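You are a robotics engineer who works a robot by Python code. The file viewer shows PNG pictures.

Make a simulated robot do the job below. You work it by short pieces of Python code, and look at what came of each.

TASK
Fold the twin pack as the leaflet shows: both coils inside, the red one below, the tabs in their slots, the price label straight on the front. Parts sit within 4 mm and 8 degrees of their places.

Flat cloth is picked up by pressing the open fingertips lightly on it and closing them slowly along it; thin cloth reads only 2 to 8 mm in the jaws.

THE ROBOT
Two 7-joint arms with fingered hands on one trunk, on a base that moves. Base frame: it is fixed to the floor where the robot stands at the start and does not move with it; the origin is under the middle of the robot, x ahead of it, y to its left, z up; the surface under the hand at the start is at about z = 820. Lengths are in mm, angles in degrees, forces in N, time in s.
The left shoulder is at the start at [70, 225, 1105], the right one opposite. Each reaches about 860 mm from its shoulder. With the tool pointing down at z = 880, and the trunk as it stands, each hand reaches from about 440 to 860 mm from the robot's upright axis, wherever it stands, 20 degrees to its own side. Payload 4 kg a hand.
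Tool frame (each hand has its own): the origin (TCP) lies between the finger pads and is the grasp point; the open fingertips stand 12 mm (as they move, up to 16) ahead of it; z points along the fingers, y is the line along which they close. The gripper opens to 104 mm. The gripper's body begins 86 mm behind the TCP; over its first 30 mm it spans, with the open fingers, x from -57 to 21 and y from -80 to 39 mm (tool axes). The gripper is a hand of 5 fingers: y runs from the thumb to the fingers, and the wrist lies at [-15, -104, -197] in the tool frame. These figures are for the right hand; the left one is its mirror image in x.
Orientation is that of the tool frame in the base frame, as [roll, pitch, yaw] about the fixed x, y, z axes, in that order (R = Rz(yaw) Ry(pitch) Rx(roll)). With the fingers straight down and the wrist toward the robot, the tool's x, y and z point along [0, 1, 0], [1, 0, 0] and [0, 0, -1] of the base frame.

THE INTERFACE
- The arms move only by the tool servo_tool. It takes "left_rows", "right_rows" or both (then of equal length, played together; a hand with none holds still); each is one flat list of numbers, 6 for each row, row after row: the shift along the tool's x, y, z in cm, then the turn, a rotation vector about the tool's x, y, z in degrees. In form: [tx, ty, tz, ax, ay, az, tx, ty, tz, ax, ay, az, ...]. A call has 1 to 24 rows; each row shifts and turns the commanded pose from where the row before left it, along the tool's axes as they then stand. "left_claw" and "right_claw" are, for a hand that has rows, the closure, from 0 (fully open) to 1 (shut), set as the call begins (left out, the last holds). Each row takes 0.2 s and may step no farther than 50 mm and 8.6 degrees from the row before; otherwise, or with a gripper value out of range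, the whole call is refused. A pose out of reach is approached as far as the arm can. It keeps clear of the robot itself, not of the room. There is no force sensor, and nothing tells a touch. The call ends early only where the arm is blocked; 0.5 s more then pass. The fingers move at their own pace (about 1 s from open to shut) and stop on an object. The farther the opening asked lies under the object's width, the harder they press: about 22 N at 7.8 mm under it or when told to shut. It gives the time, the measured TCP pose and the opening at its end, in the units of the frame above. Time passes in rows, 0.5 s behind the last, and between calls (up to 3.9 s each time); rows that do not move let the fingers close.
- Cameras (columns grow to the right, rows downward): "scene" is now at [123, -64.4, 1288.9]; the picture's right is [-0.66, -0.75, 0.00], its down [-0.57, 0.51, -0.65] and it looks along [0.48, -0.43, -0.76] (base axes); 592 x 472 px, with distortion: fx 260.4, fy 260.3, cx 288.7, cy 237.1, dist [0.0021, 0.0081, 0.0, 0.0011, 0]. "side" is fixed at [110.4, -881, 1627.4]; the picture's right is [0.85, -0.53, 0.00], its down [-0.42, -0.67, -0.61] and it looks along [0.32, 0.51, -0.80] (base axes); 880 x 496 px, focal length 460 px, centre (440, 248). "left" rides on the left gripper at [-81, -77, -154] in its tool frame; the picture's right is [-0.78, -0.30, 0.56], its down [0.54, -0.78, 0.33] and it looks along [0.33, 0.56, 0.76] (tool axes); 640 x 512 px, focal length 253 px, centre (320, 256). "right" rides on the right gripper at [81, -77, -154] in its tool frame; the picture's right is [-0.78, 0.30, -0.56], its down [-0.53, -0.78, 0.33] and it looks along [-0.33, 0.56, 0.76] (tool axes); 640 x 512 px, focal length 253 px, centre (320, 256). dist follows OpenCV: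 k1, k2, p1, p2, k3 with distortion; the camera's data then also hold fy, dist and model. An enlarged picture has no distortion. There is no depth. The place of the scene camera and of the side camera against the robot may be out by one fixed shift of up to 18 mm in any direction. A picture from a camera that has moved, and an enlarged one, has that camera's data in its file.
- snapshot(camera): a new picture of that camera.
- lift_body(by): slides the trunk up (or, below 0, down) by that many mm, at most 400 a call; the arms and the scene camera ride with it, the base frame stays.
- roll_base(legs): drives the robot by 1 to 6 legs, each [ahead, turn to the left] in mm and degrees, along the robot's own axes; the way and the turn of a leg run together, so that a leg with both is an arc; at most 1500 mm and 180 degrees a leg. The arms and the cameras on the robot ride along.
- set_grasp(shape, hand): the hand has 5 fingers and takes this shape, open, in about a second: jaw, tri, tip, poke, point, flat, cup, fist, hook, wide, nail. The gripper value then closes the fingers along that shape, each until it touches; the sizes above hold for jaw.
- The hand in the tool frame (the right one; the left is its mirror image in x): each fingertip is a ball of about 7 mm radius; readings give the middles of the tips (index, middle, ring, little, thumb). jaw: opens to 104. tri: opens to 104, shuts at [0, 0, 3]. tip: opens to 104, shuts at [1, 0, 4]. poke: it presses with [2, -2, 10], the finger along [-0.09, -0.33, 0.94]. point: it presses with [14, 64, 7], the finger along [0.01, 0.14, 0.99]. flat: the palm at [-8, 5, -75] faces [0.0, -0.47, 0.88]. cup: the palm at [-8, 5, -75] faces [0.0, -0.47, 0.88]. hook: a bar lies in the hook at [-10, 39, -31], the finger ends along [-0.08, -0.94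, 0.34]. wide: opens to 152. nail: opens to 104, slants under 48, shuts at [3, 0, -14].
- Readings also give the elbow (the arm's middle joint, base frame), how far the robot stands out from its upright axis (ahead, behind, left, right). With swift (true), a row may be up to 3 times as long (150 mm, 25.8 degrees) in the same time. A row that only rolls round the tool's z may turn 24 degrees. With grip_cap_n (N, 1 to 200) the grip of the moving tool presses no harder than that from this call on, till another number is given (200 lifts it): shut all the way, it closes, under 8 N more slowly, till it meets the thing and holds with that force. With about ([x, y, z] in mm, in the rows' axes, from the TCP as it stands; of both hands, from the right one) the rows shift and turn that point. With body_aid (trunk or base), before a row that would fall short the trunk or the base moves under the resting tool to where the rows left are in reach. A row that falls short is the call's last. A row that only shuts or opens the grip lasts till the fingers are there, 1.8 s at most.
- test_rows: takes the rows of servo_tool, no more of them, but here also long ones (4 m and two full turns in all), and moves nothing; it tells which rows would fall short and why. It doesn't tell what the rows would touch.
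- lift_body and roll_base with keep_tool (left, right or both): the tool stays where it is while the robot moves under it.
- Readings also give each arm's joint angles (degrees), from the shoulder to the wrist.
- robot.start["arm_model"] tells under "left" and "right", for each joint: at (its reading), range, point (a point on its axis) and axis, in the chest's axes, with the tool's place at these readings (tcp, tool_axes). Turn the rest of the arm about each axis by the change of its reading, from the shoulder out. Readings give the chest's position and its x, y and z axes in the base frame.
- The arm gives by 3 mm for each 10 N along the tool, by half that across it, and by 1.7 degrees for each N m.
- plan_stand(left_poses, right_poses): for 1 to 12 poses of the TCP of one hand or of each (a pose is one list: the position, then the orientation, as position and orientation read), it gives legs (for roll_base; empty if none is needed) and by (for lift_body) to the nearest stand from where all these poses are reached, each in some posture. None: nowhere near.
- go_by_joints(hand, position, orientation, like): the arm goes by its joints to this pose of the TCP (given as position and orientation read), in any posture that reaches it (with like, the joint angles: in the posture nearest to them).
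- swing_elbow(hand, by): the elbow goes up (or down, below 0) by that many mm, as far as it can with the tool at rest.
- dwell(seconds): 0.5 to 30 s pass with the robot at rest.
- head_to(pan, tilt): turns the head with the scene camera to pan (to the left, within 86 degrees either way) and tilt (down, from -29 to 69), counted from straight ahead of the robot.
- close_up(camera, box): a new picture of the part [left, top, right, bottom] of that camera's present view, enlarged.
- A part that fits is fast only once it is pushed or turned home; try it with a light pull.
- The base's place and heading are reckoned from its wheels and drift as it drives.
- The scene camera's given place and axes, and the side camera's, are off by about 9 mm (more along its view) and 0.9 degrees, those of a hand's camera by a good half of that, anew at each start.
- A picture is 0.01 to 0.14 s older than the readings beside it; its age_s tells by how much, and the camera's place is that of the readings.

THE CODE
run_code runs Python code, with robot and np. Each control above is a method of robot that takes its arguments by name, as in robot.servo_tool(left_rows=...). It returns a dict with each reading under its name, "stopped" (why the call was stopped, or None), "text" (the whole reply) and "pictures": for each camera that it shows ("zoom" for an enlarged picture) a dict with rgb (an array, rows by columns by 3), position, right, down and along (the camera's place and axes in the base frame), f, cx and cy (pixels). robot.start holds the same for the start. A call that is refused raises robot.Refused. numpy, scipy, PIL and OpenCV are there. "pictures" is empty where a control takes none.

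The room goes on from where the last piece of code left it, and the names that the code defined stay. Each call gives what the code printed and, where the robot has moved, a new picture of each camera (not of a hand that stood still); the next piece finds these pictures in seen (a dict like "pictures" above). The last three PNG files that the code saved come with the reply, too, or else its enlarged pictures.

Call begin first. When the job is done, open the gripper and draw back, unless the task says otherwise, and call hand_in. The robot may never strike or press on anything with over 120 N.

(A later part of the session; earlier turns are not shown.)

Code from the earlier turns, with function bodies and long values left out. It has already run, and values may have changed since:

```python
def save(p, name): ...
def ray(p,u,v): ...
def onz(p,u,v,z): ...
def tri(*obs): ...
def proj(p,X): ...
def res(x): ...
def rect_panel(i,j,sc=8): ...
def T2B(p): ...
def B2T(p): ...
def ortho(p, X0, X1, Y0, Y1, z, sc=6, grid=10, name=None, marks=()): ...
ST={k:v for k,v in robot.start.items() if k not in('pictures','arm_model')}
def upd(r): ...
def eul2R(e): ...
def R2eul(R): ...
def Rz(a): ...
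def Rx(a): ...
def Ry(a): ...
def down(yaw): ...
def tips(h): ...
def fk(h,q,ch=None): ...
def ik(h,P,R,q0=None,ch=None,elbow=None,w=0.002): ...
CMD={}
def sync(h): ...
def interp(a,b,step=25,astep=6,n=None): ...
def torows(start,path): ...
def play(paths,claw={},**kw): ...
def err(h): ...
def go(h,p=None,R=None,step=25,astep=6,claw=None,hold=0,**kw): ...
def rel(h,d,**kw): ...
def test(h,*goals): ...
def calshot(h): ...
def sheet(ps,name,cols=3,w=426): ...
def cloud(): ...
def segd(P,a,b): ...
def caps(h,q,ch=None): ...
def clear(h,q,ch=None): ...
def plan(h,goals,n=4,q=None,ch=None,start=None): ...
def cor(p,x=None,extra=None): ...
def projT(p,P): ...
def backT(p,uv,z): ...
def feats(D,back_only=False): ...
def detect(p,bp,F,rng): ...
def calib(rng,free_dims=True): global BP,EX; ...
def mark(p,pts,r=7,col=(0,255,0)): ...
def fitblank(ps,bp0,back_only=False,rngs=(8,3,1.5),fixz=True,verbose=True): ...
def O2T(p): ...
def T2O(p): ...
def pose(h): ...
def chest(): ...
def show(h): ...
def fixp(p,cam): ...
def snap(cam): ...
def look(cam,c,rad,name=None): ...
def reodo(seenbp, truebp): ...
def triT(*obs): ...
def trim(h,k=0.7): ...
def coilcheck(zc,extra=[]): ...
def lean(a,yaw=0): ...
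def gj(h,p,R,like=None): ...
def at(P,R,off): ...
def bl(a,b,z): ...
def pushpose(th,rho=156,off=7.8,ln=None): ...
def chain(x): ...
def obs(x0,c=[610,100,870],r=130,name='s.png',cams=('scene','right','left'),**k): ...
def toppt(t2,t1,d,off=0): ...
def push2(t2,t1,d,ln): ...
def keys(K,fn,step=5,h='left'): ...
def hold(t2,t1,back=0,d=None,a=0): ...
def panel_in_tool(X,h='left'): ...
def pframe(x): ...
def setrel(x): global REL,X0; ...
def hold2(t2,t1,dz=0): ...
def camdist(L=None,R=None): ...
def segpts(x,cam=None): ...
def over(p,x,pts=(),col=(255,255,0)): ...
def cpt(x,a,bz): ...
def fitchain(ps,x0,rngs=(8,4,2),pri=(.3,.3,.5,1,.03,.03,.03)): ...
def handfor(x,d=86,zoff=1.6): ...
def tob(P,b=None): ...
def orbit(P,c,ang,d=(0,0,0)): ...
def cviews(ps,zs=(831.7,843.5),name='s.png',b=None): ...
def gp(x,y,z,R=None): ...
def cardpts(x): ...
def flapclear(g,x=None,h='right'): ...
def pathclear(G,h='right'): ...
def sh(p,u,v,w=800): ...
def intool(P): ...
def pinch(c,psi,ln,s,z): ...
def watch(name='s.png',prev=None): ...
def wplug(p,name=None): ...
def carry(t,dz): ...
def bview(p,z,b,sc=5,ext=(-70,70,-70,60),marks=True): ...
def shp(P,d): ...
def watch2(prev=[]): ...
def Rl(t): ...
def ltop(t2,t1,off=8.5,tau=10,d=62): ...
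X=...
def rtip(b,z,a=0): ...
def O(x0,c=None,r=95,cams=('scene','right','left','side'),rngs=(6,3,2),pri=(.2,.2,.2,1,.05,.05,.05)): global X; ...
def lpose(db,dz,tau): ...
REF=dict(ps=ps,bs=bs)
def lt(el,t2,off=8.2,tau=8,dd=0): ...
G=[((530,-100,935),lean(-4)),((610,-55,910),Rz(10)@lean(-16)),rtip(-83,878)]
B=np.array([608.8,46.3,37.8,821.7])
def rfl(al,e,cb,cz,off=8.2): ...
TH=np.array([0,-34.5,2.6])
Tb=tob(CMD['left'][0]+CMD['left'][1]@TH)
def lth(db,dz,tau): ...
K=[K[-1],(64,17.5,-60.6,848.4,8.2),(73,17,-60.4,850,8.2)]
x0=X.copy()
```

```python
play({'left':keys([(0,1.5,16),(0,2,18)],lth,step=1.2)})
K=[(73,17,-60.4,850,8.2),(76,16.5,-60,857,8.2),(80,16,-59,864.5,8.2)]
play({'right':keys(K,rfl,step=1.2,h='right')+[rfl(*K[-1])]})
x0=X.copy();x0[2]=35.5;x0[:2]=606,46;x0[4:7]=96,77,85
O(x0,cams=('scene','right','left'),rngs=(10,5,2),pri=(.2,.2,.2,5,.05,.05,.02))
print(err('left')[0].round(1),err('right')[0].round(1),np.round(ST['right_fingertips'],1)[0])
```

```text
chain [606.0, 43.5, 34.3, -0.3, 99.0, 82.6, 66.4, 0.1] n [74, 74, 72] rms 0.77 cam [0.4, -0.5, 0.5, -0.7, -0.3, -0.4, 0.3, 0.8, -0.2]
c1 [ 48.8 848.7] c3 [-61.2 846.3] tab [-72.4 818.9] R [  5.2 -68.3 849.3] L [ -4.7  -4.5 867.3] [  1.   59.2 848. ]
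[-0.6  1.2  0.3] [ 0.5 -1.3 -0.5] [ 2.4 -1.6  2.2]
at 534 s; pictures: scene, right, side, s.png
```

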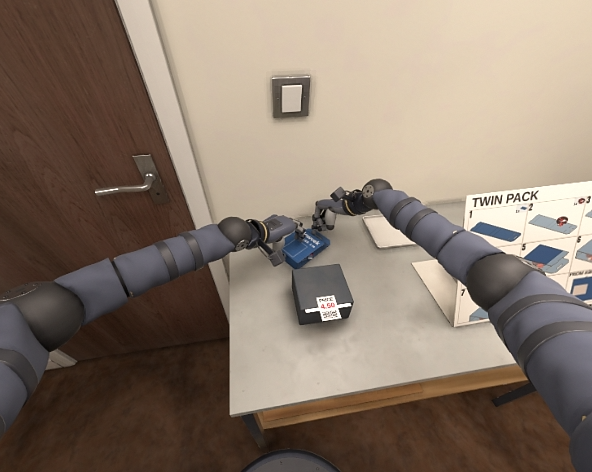

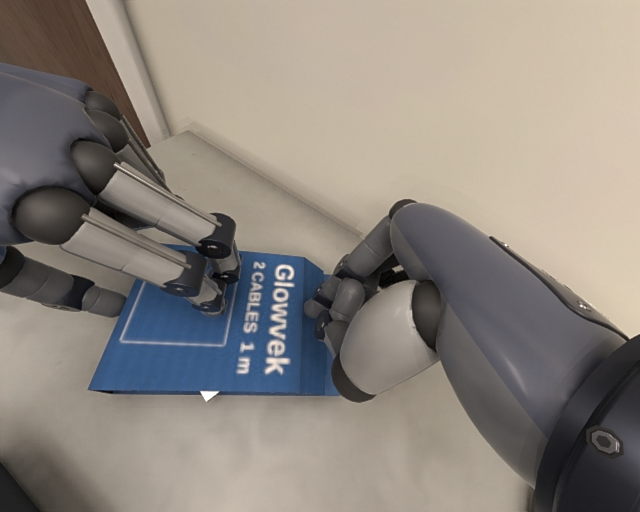

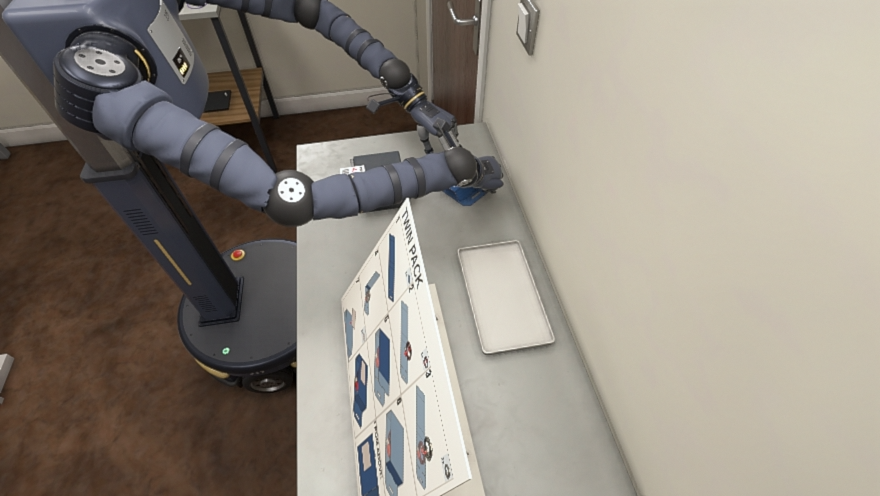

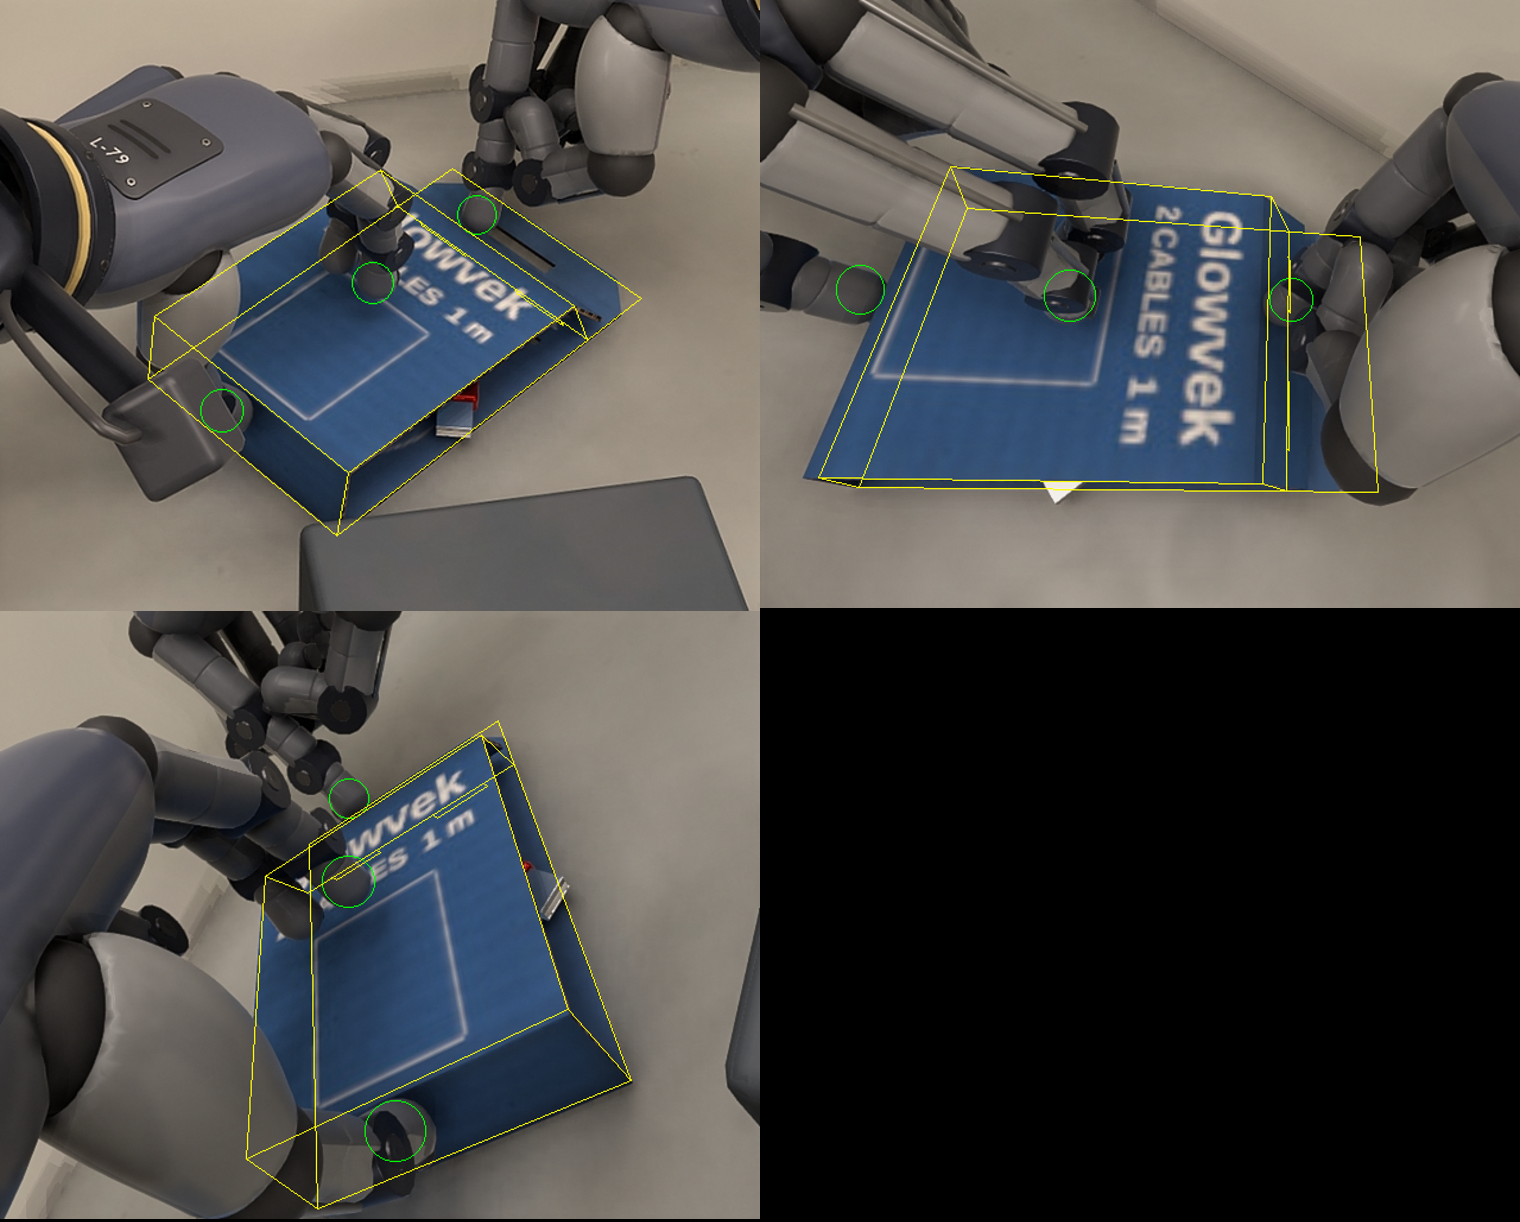

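```python
x0=X.copy();x0[3]=0;x0[4:7]=93,87,42
O(x0,cams=('scene','right','left'),rngs=(6,3,2),pri=(.2,.2,.2,.5,.05,.05,.02))
ps=[look('right',bl(-30,-65,838),45),look('scene',bl(-47,-60,835),45),look('left',bl(-47,-40,835),60),look('left',bl(-10,53,840),55)]
sheet(ps,'s2.png',2,760)
```

```text
chain [606.0, 43.6, 34.4, -0.1, 94.3, 87.7, 42.8, 0.1] n [83, 82, 82] rms 0.81 cam [0.6, -0.9, 0.4, -0.9, 0.2, -0.9, 0.4, 0.7, -0.4]
c1 [ 51.1 849.5] c3 [-58.9 845.9] tab [-79.9 825.1] R [  5.1 -68.4 849.3] L [ -4.7  -4.6 867.3] [  1.2  59.1 848. ]
at 534 s; pictures: s.png, s2.png
```

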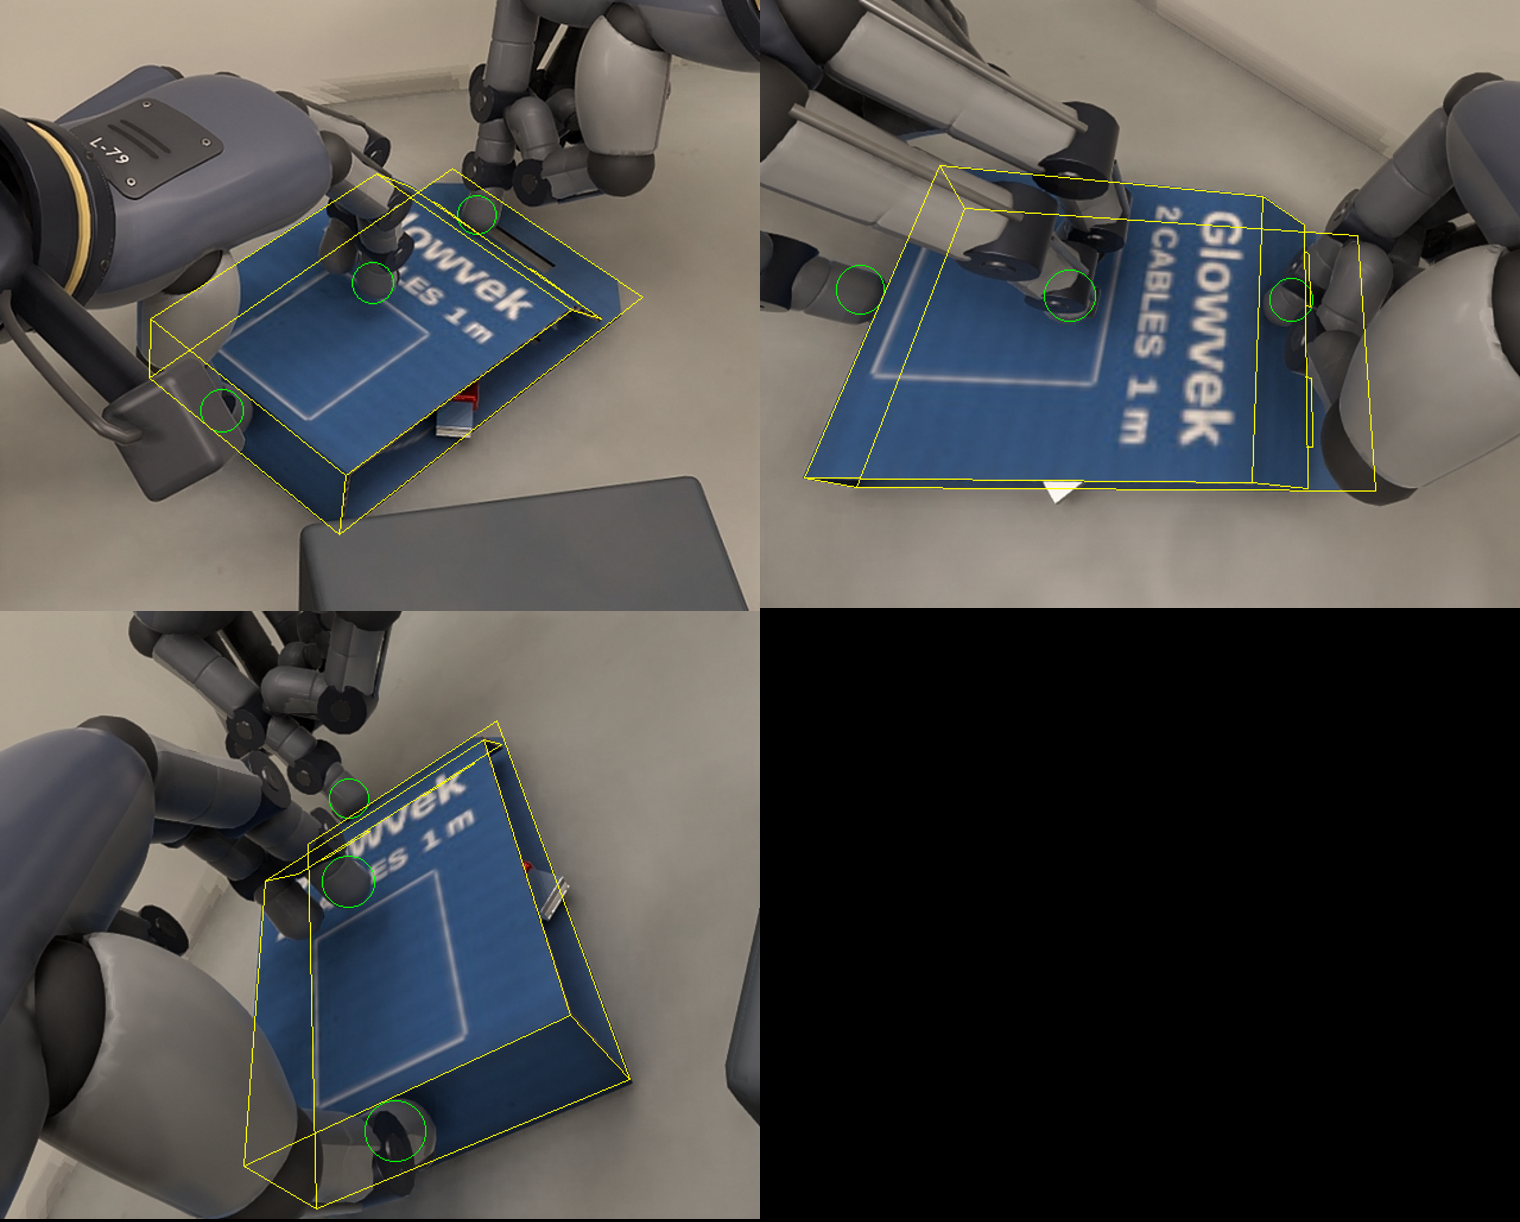

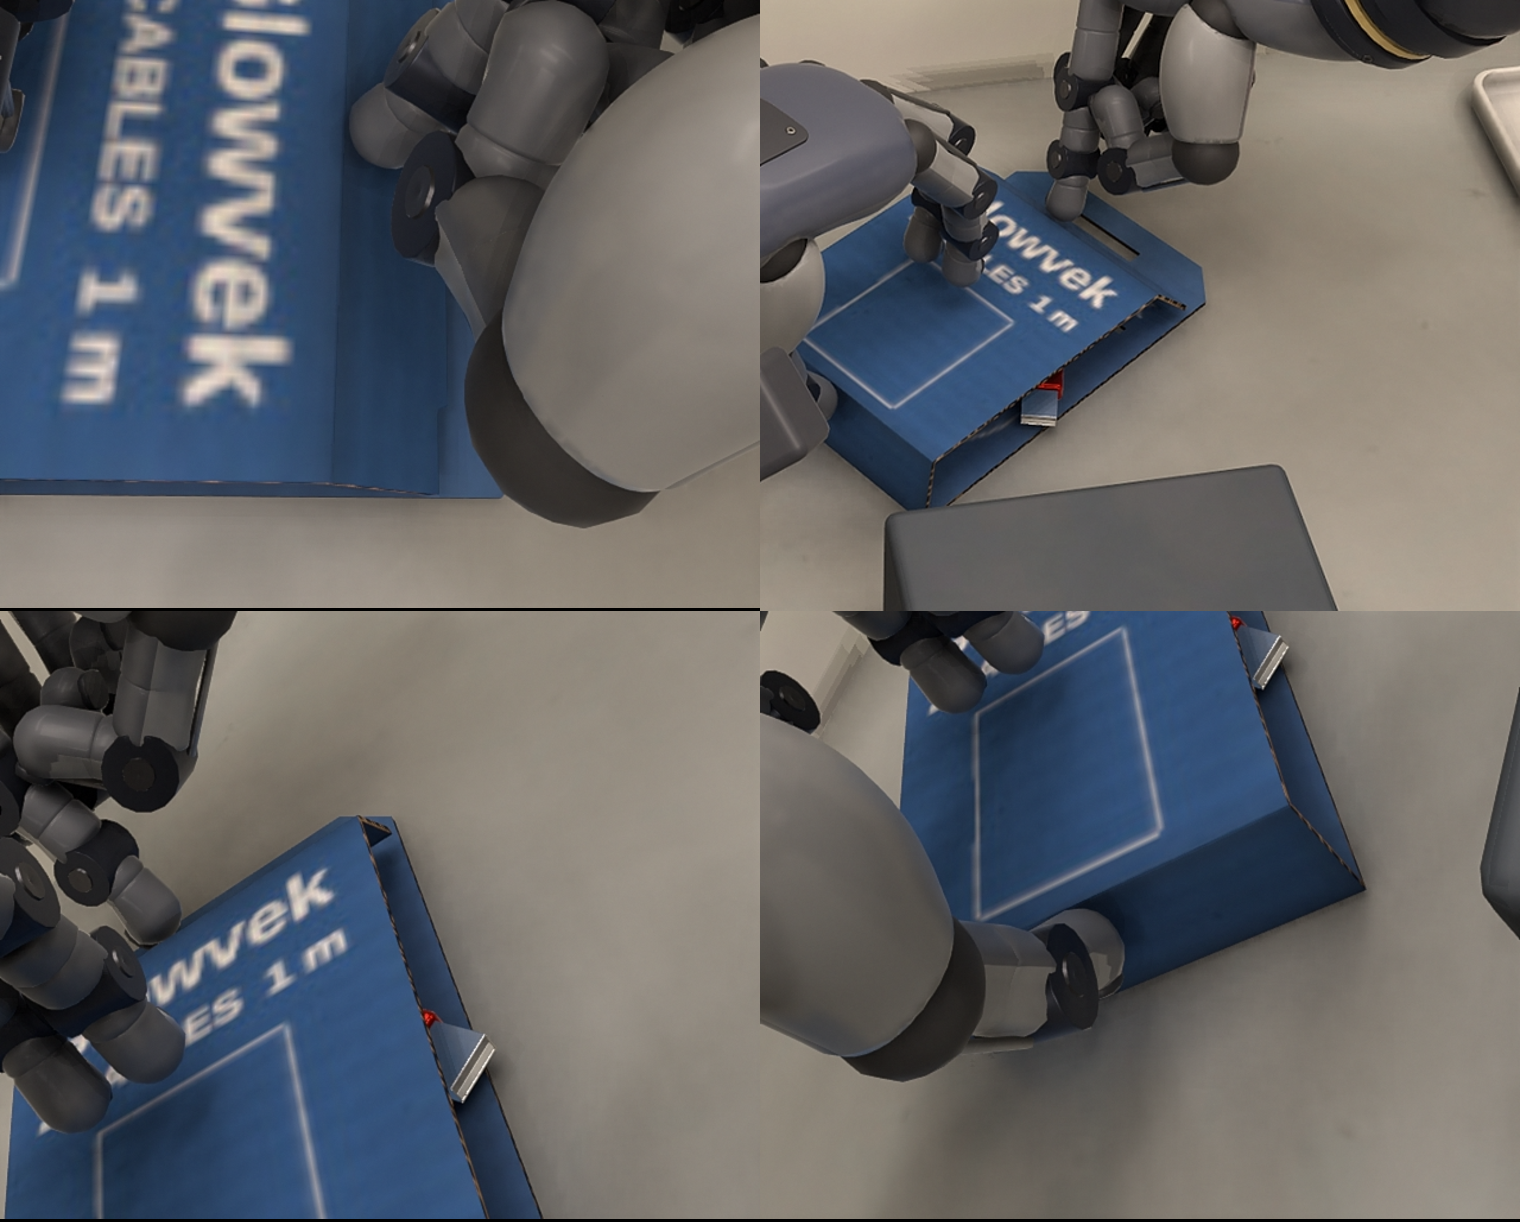

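```python
p0,R0=CMD['right'];ub=Rz(B[2])@[0,1,0]
play({'right':[(p0+[0,0,z]-ub*d,R0) for z,d in[(1.5,.5),(3,1),(5,1.5),(8,2),(11,3),(15,5),(19,9),(23,15),(26,22),(29,30)]]})
p0,R0=CMD['left']
play({'left':[(p0+[0,0,z]+ub*db,R0) for z,db in [(1,1.5),(4,3),(8,5),(12,7.5),(16,10),(20,13),(25,16),(32,19),(42,22)]]})
G=[((620,-62,905),Rz(10)@lean(-16)),((530,-105,935),lean(-4)),((470,-122,925),lean(-5))]
for g in G: go('right',*g,step=18,astep=4)
x0=X.copy();x0[4:7]=82,68,42
O(x0,c=bl(0,-10,860),r=120,rngs=(10,5,2),pri=(.2,.2,.2,5,.05,.05,.05))
B=np.array([X[0],X[1],X[2],821.7])
def coils(name='s2.png'):
    ps=[look(c,bl(0,-20,830),85) for c in ('side','right')]
    bs=[fitblank([p],B,back_only=True,rngs=(4,2,1.5)) for p in ps]
    ex=(-60,40,-60,50)
    sheet([bview(p,z,b,sc=4,ext=ex) for (PS,BS) in((REF['ps'],REF['bs']),(ps,bs)) for z in(831.7,843.5) for p,b in zip(PS,BS)],name,4,400)
    return ps,bs
cs=coils()
```

```text
chain [607.4, 42.5, 34.4, -0.1, 81.9, 68.6, 46.6, 0.0] n [96, 108, 76, 119] rms 0.52 cam [-0.3, -0.2, -0.4, 0.1, 0.8, -1.3, -1.2, 0.1, -0.7, 0.2, -0.1, -0.0]
c1 [ 57.3 849.3] c3 [-38.3 903.6] tab [-66.6 894.9] R [-204.6  -56.4  923.9] L [ -6.4  18.4 907.6] [ -0.6  84.6 886.9]
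blank [607.57, 42.76, 34.51, 821.7] n [85] rms 0.24
blank [606.59, 43.13, 34.53, 821.7] n [65] rms 0.35
at 543 s; pictures: scene, right, left, side, s.png, s2.png
```

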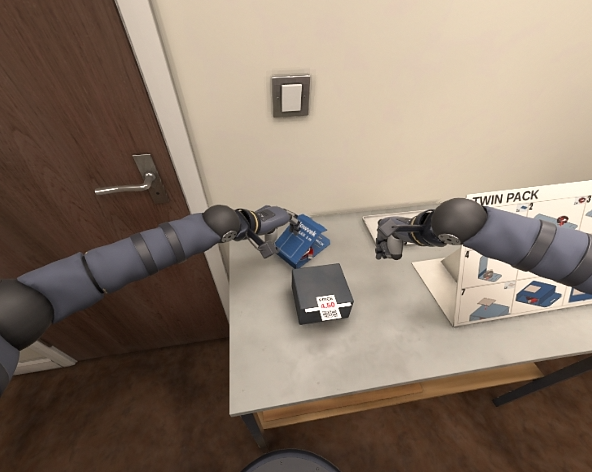

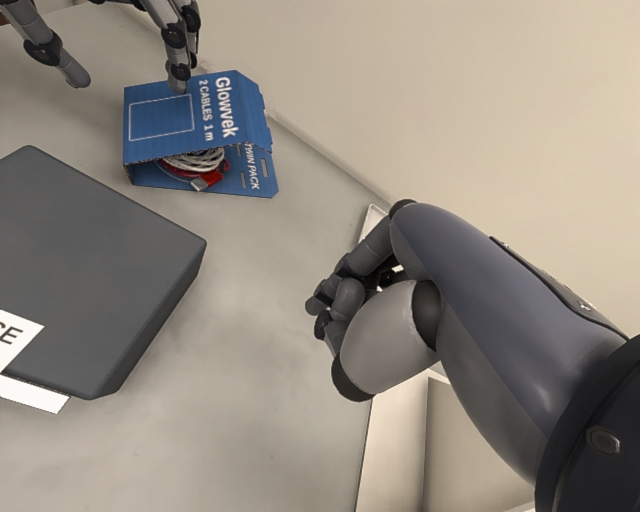

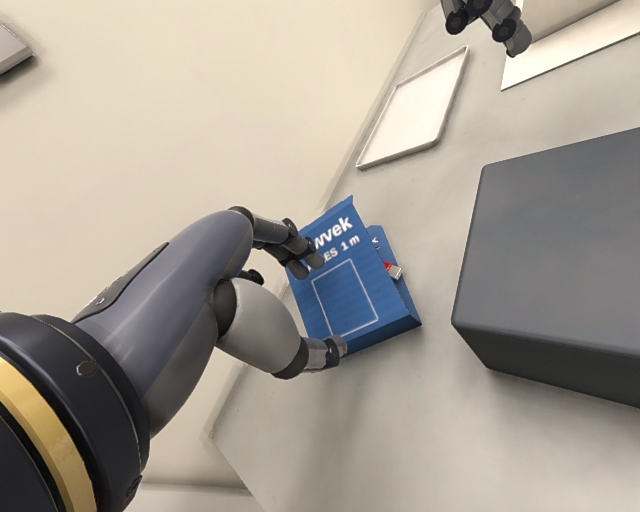

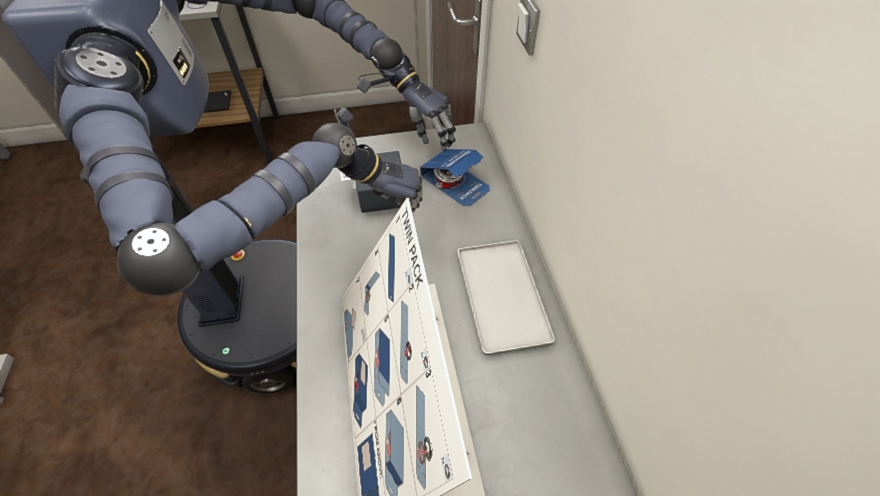

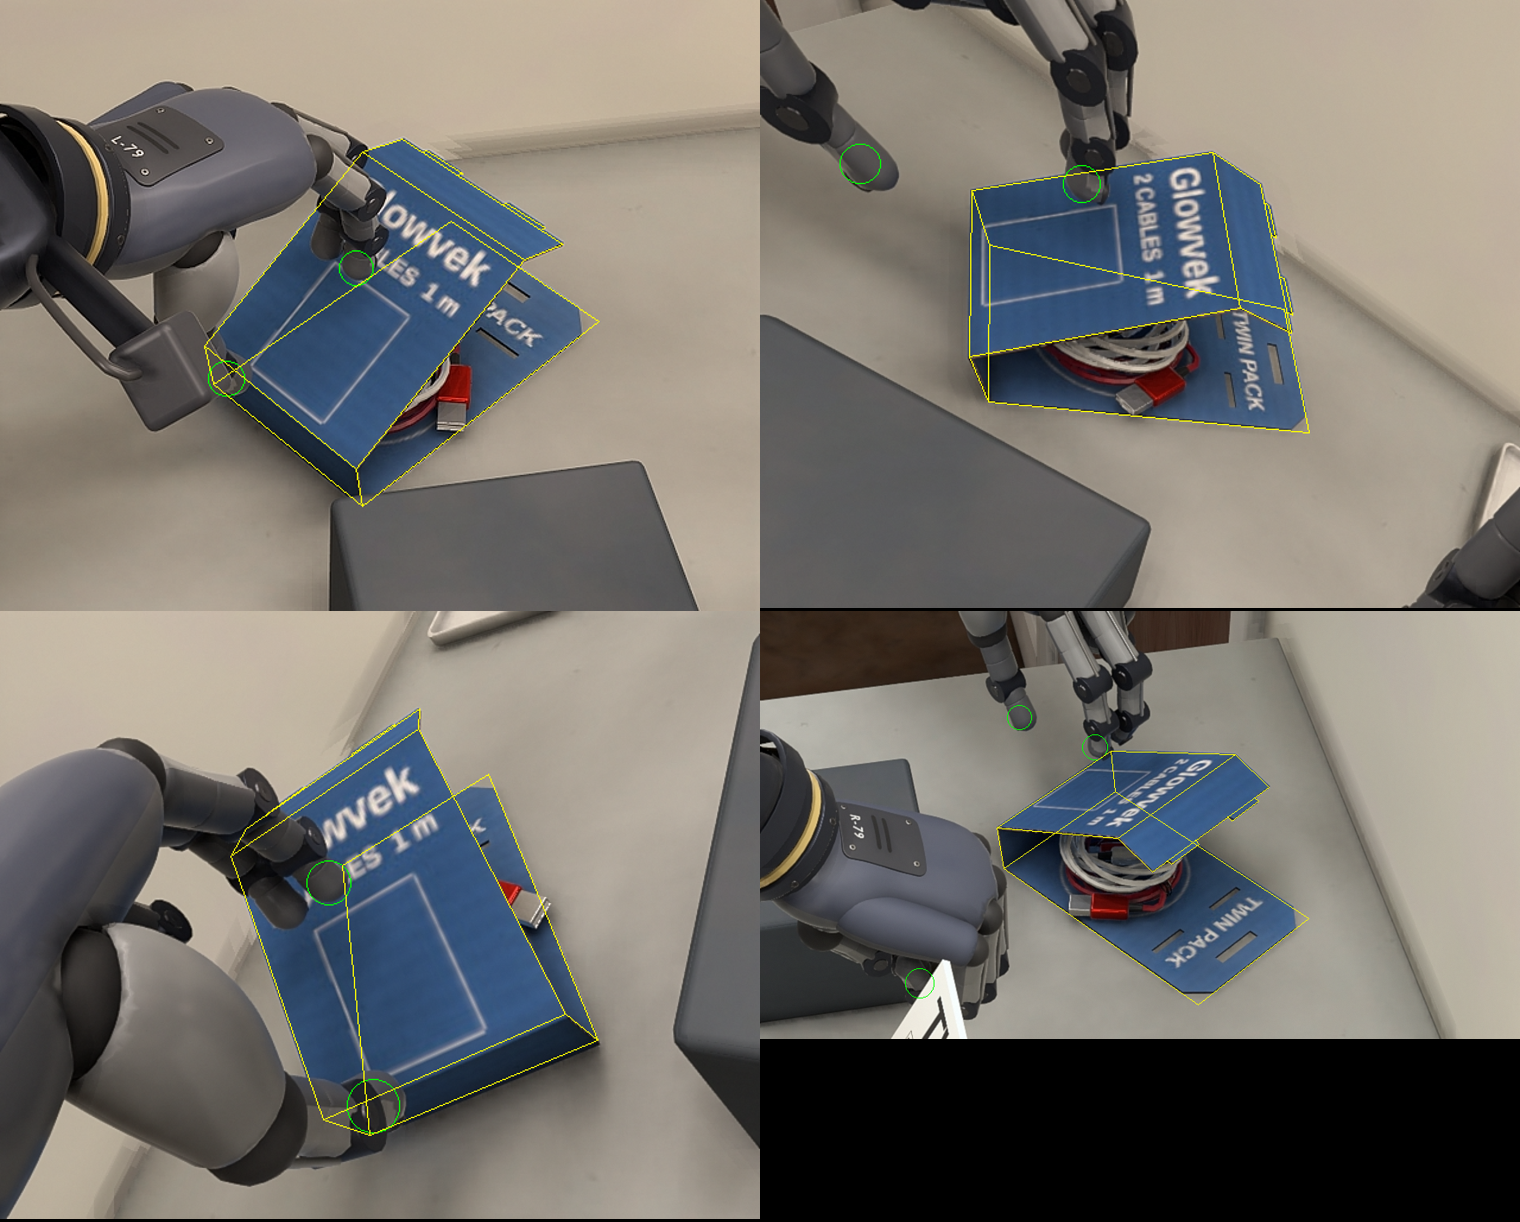

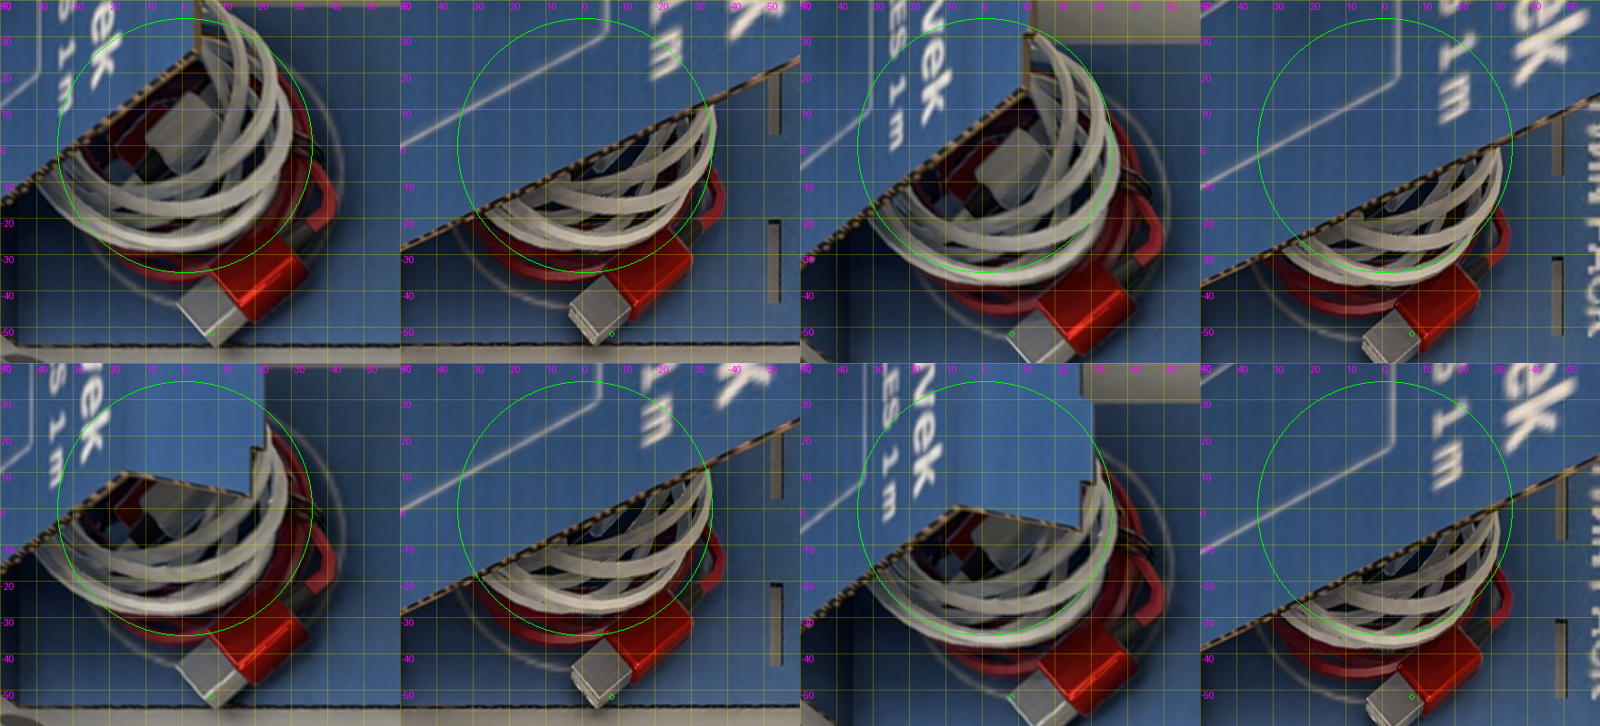

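```python
B=np.array([607.3,42.7,34.45,821.7])
K=[(29.5,82,18),(29.5,82,8.2),(15,88,8.2),(3,93,8.2),(-1.3,94.5,7.3),(-1.3,94.5,5.5)]
go('left',*lt(*K[0]),step=6,astep=3,hold=1)
play({'left':keys(K[:4],lt,step=2.5)})
play({'left':keys(K[3:],lt,step=1.2)+[lt(*K[-1])]*2})
x0=X.copy();x0[4:7]=98,83.5,46.6
O(x0,pri=(.2,.2,.2,5,.05,.05,.05));Xa=X.copy()
p0,R0=CMD['left'];ub=Rz(B[2])@[0,1,0]
play({'left':[(p0-ub*d,R0) for d in np.r_[np.arange(.5,4.6,.5),4.5,4.5]]})
x0=X.copy();x0[4]+=7;x0[5]-=7
O(x0,pri=(.2,.2,.2,5,.05,.05,.05));print(err('left')[0].round(1))
```

```text
chain [607.2, 42.8, 34.5, -0.1, 99.3, 82.4, 45.8, 0.2] n [92, 108, 70, 96] rms 0.71 cam [-0.0, -0.4, -0.3, -0.4, 0.5, -1.2, -1.5, 0.7, -1.4, 0.3, -0.1, -0.1]
c1 [ 48.6 849.2] c3 [-61.4 846. ] tab [-81.4 824.2] R [-205.7  -55.7  922.3] L [ -9.8  -8.1 856.7] [  0.1  60.1 847.5]
chain [607.3, 42.5, 34.6, -0.2, 105.9, 75.3, 46.0, 0.3] n [88, 108, 67, 93] rms 0.67 cam [-0.0, -0.1, -0.4, -0.4, 0.7, -1.2, -1.1, -0.0, 0.1, 0.2, -0.1, -0.0]
c1 [ 45.3 848.4] c3 [-64.7 846.3] tab [-84.8 824.7] R [-205.8  -54.9  922.5] L [-10.3 -10.5 855.7] [ -1.3  56.2 846.9]
[-1.7  0.9  1.6]
at 554 s; pictures: scene, left, side, s.png
```

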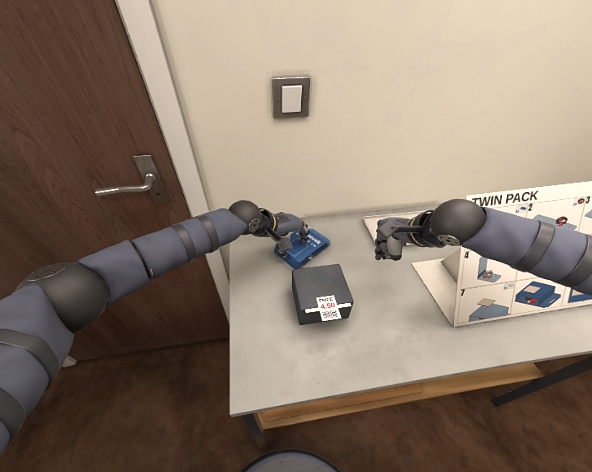

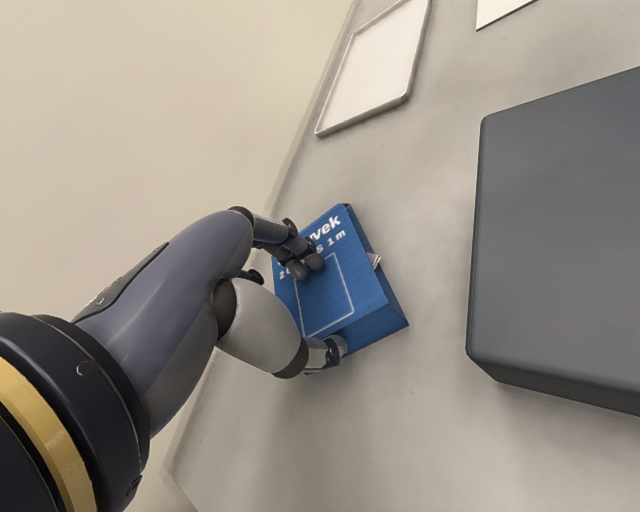

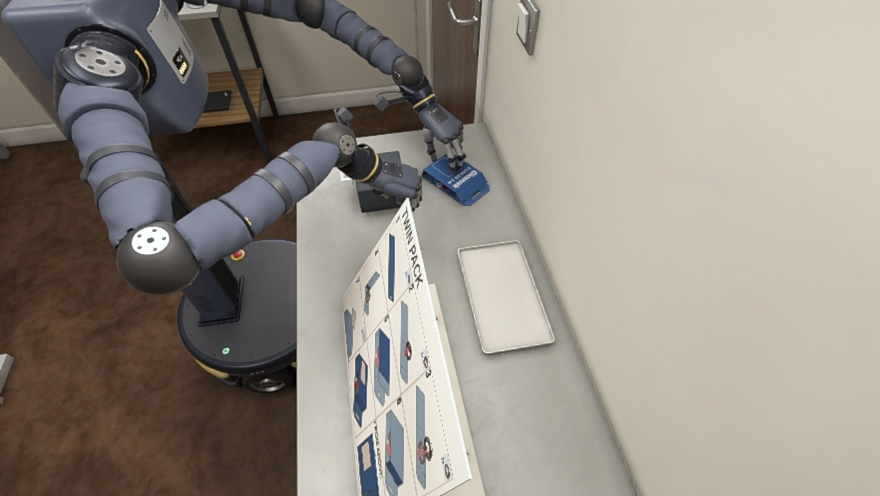

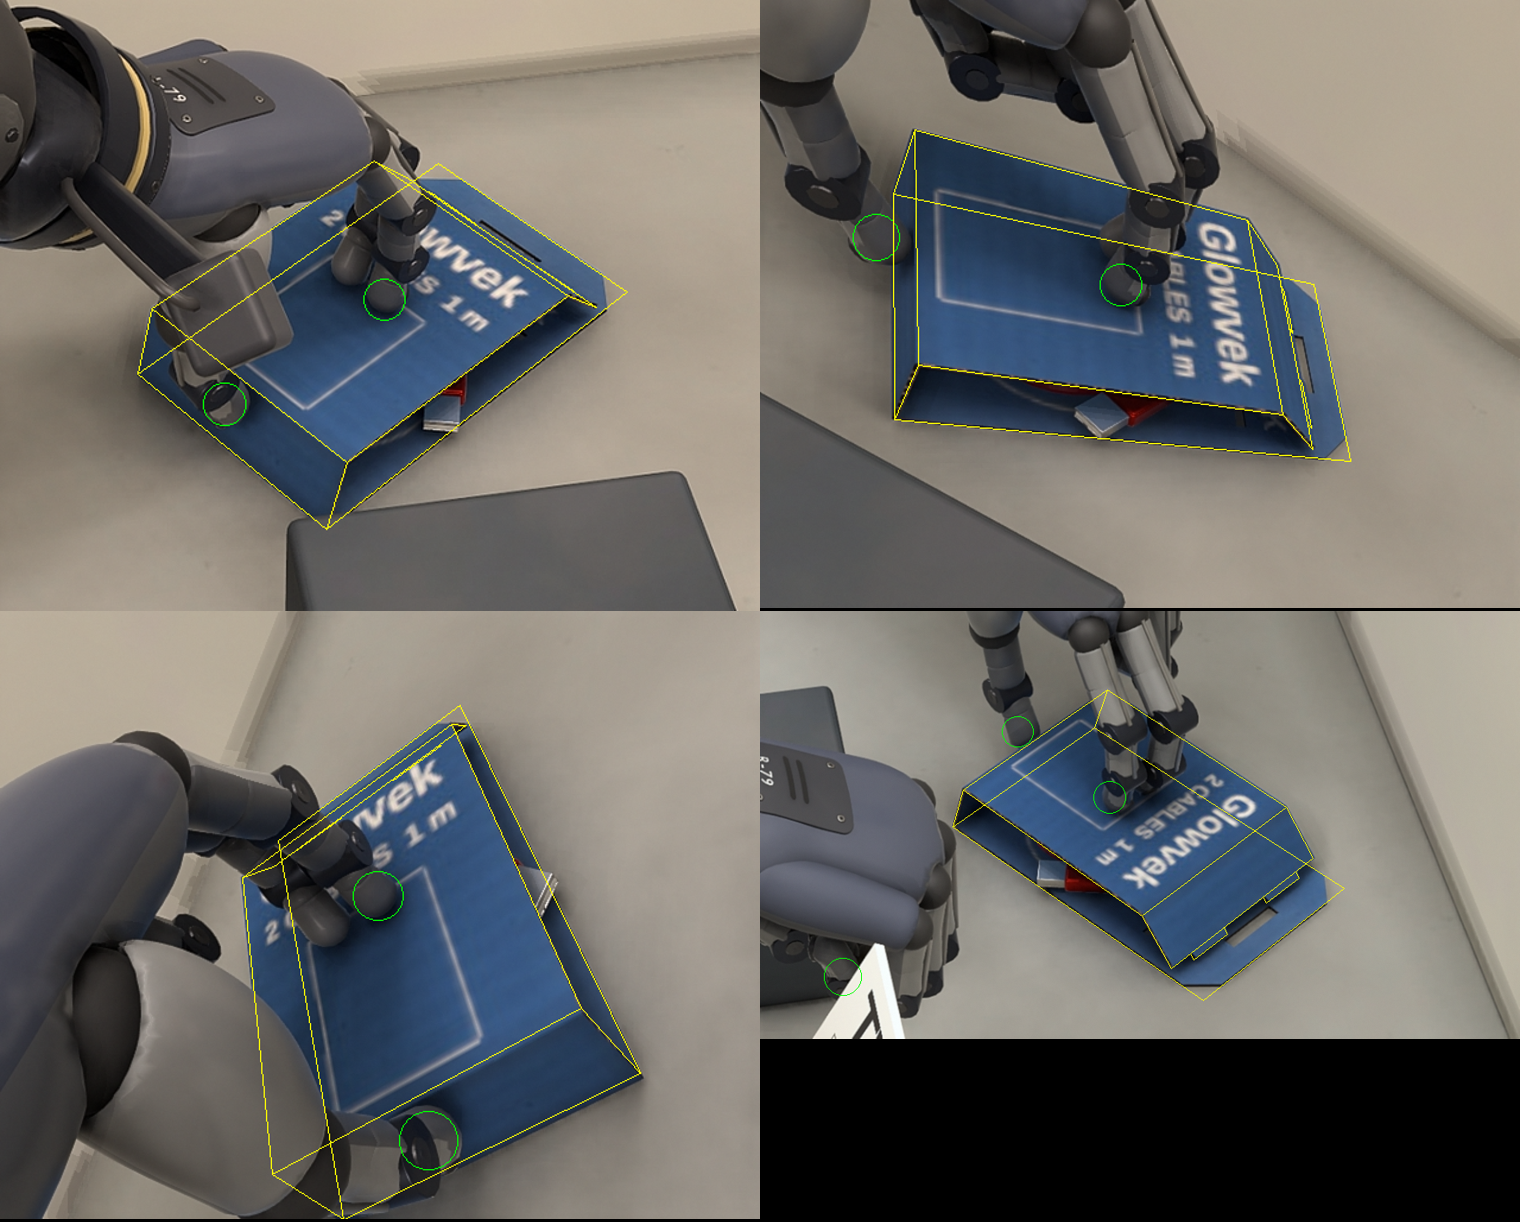

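```python
p0,R0=CMD['left']
play({'left':[(p0+[0,0,z]+ub*db,R0) for z,db in [(1.2,0),(2.4,0),(3.6,0),(5,.5),(7,2),(9,4),(12,6),(16,8.5),(20,11),(24,14),(28,17),(32,20),(37,23),(44,26),(52,28)]]})
x0=X.copy();x0[4:7]=82,68,46
O(x0,c=bl(0,-10,860),r=120,rngs=(10,5,2),pri=(.2,.2,.2,5,.05,.05,.05))
B=np.array([X[0],X[1],X[2],821.7])
REF0=REF;REF=dict(ps=cs[0],bs=cs[1])
cs=coils()
```

```text
chain [607.6, 42.0, 34.5, -0.1, 83.6, 68.6, 46.8, 0.0] n [89, 106, 72, 116] rms 0.5 cam [-0.3, -0.1, -0.4, -0.6, 1.2, -1.3, -0.7, -0.7, 0.0, 0.3, -0.1, 0.0]
c1 [ 56.5 849.5] c3 [-40.8 900.9] tab [-68.8 891.3] R [-205.4  -55.   922.2] L [-10.7  17.8 907.7] [ -1.4  85.8 899.3]
blank [607.9, 42.42, 34.6, 821.7] n [82] rms 0.2
blank [606.1, 43.01, 34.62, 821.7] n [60] rms 0.32
at 557 s; pictures: scene, left, side, s.png, s2.png
```

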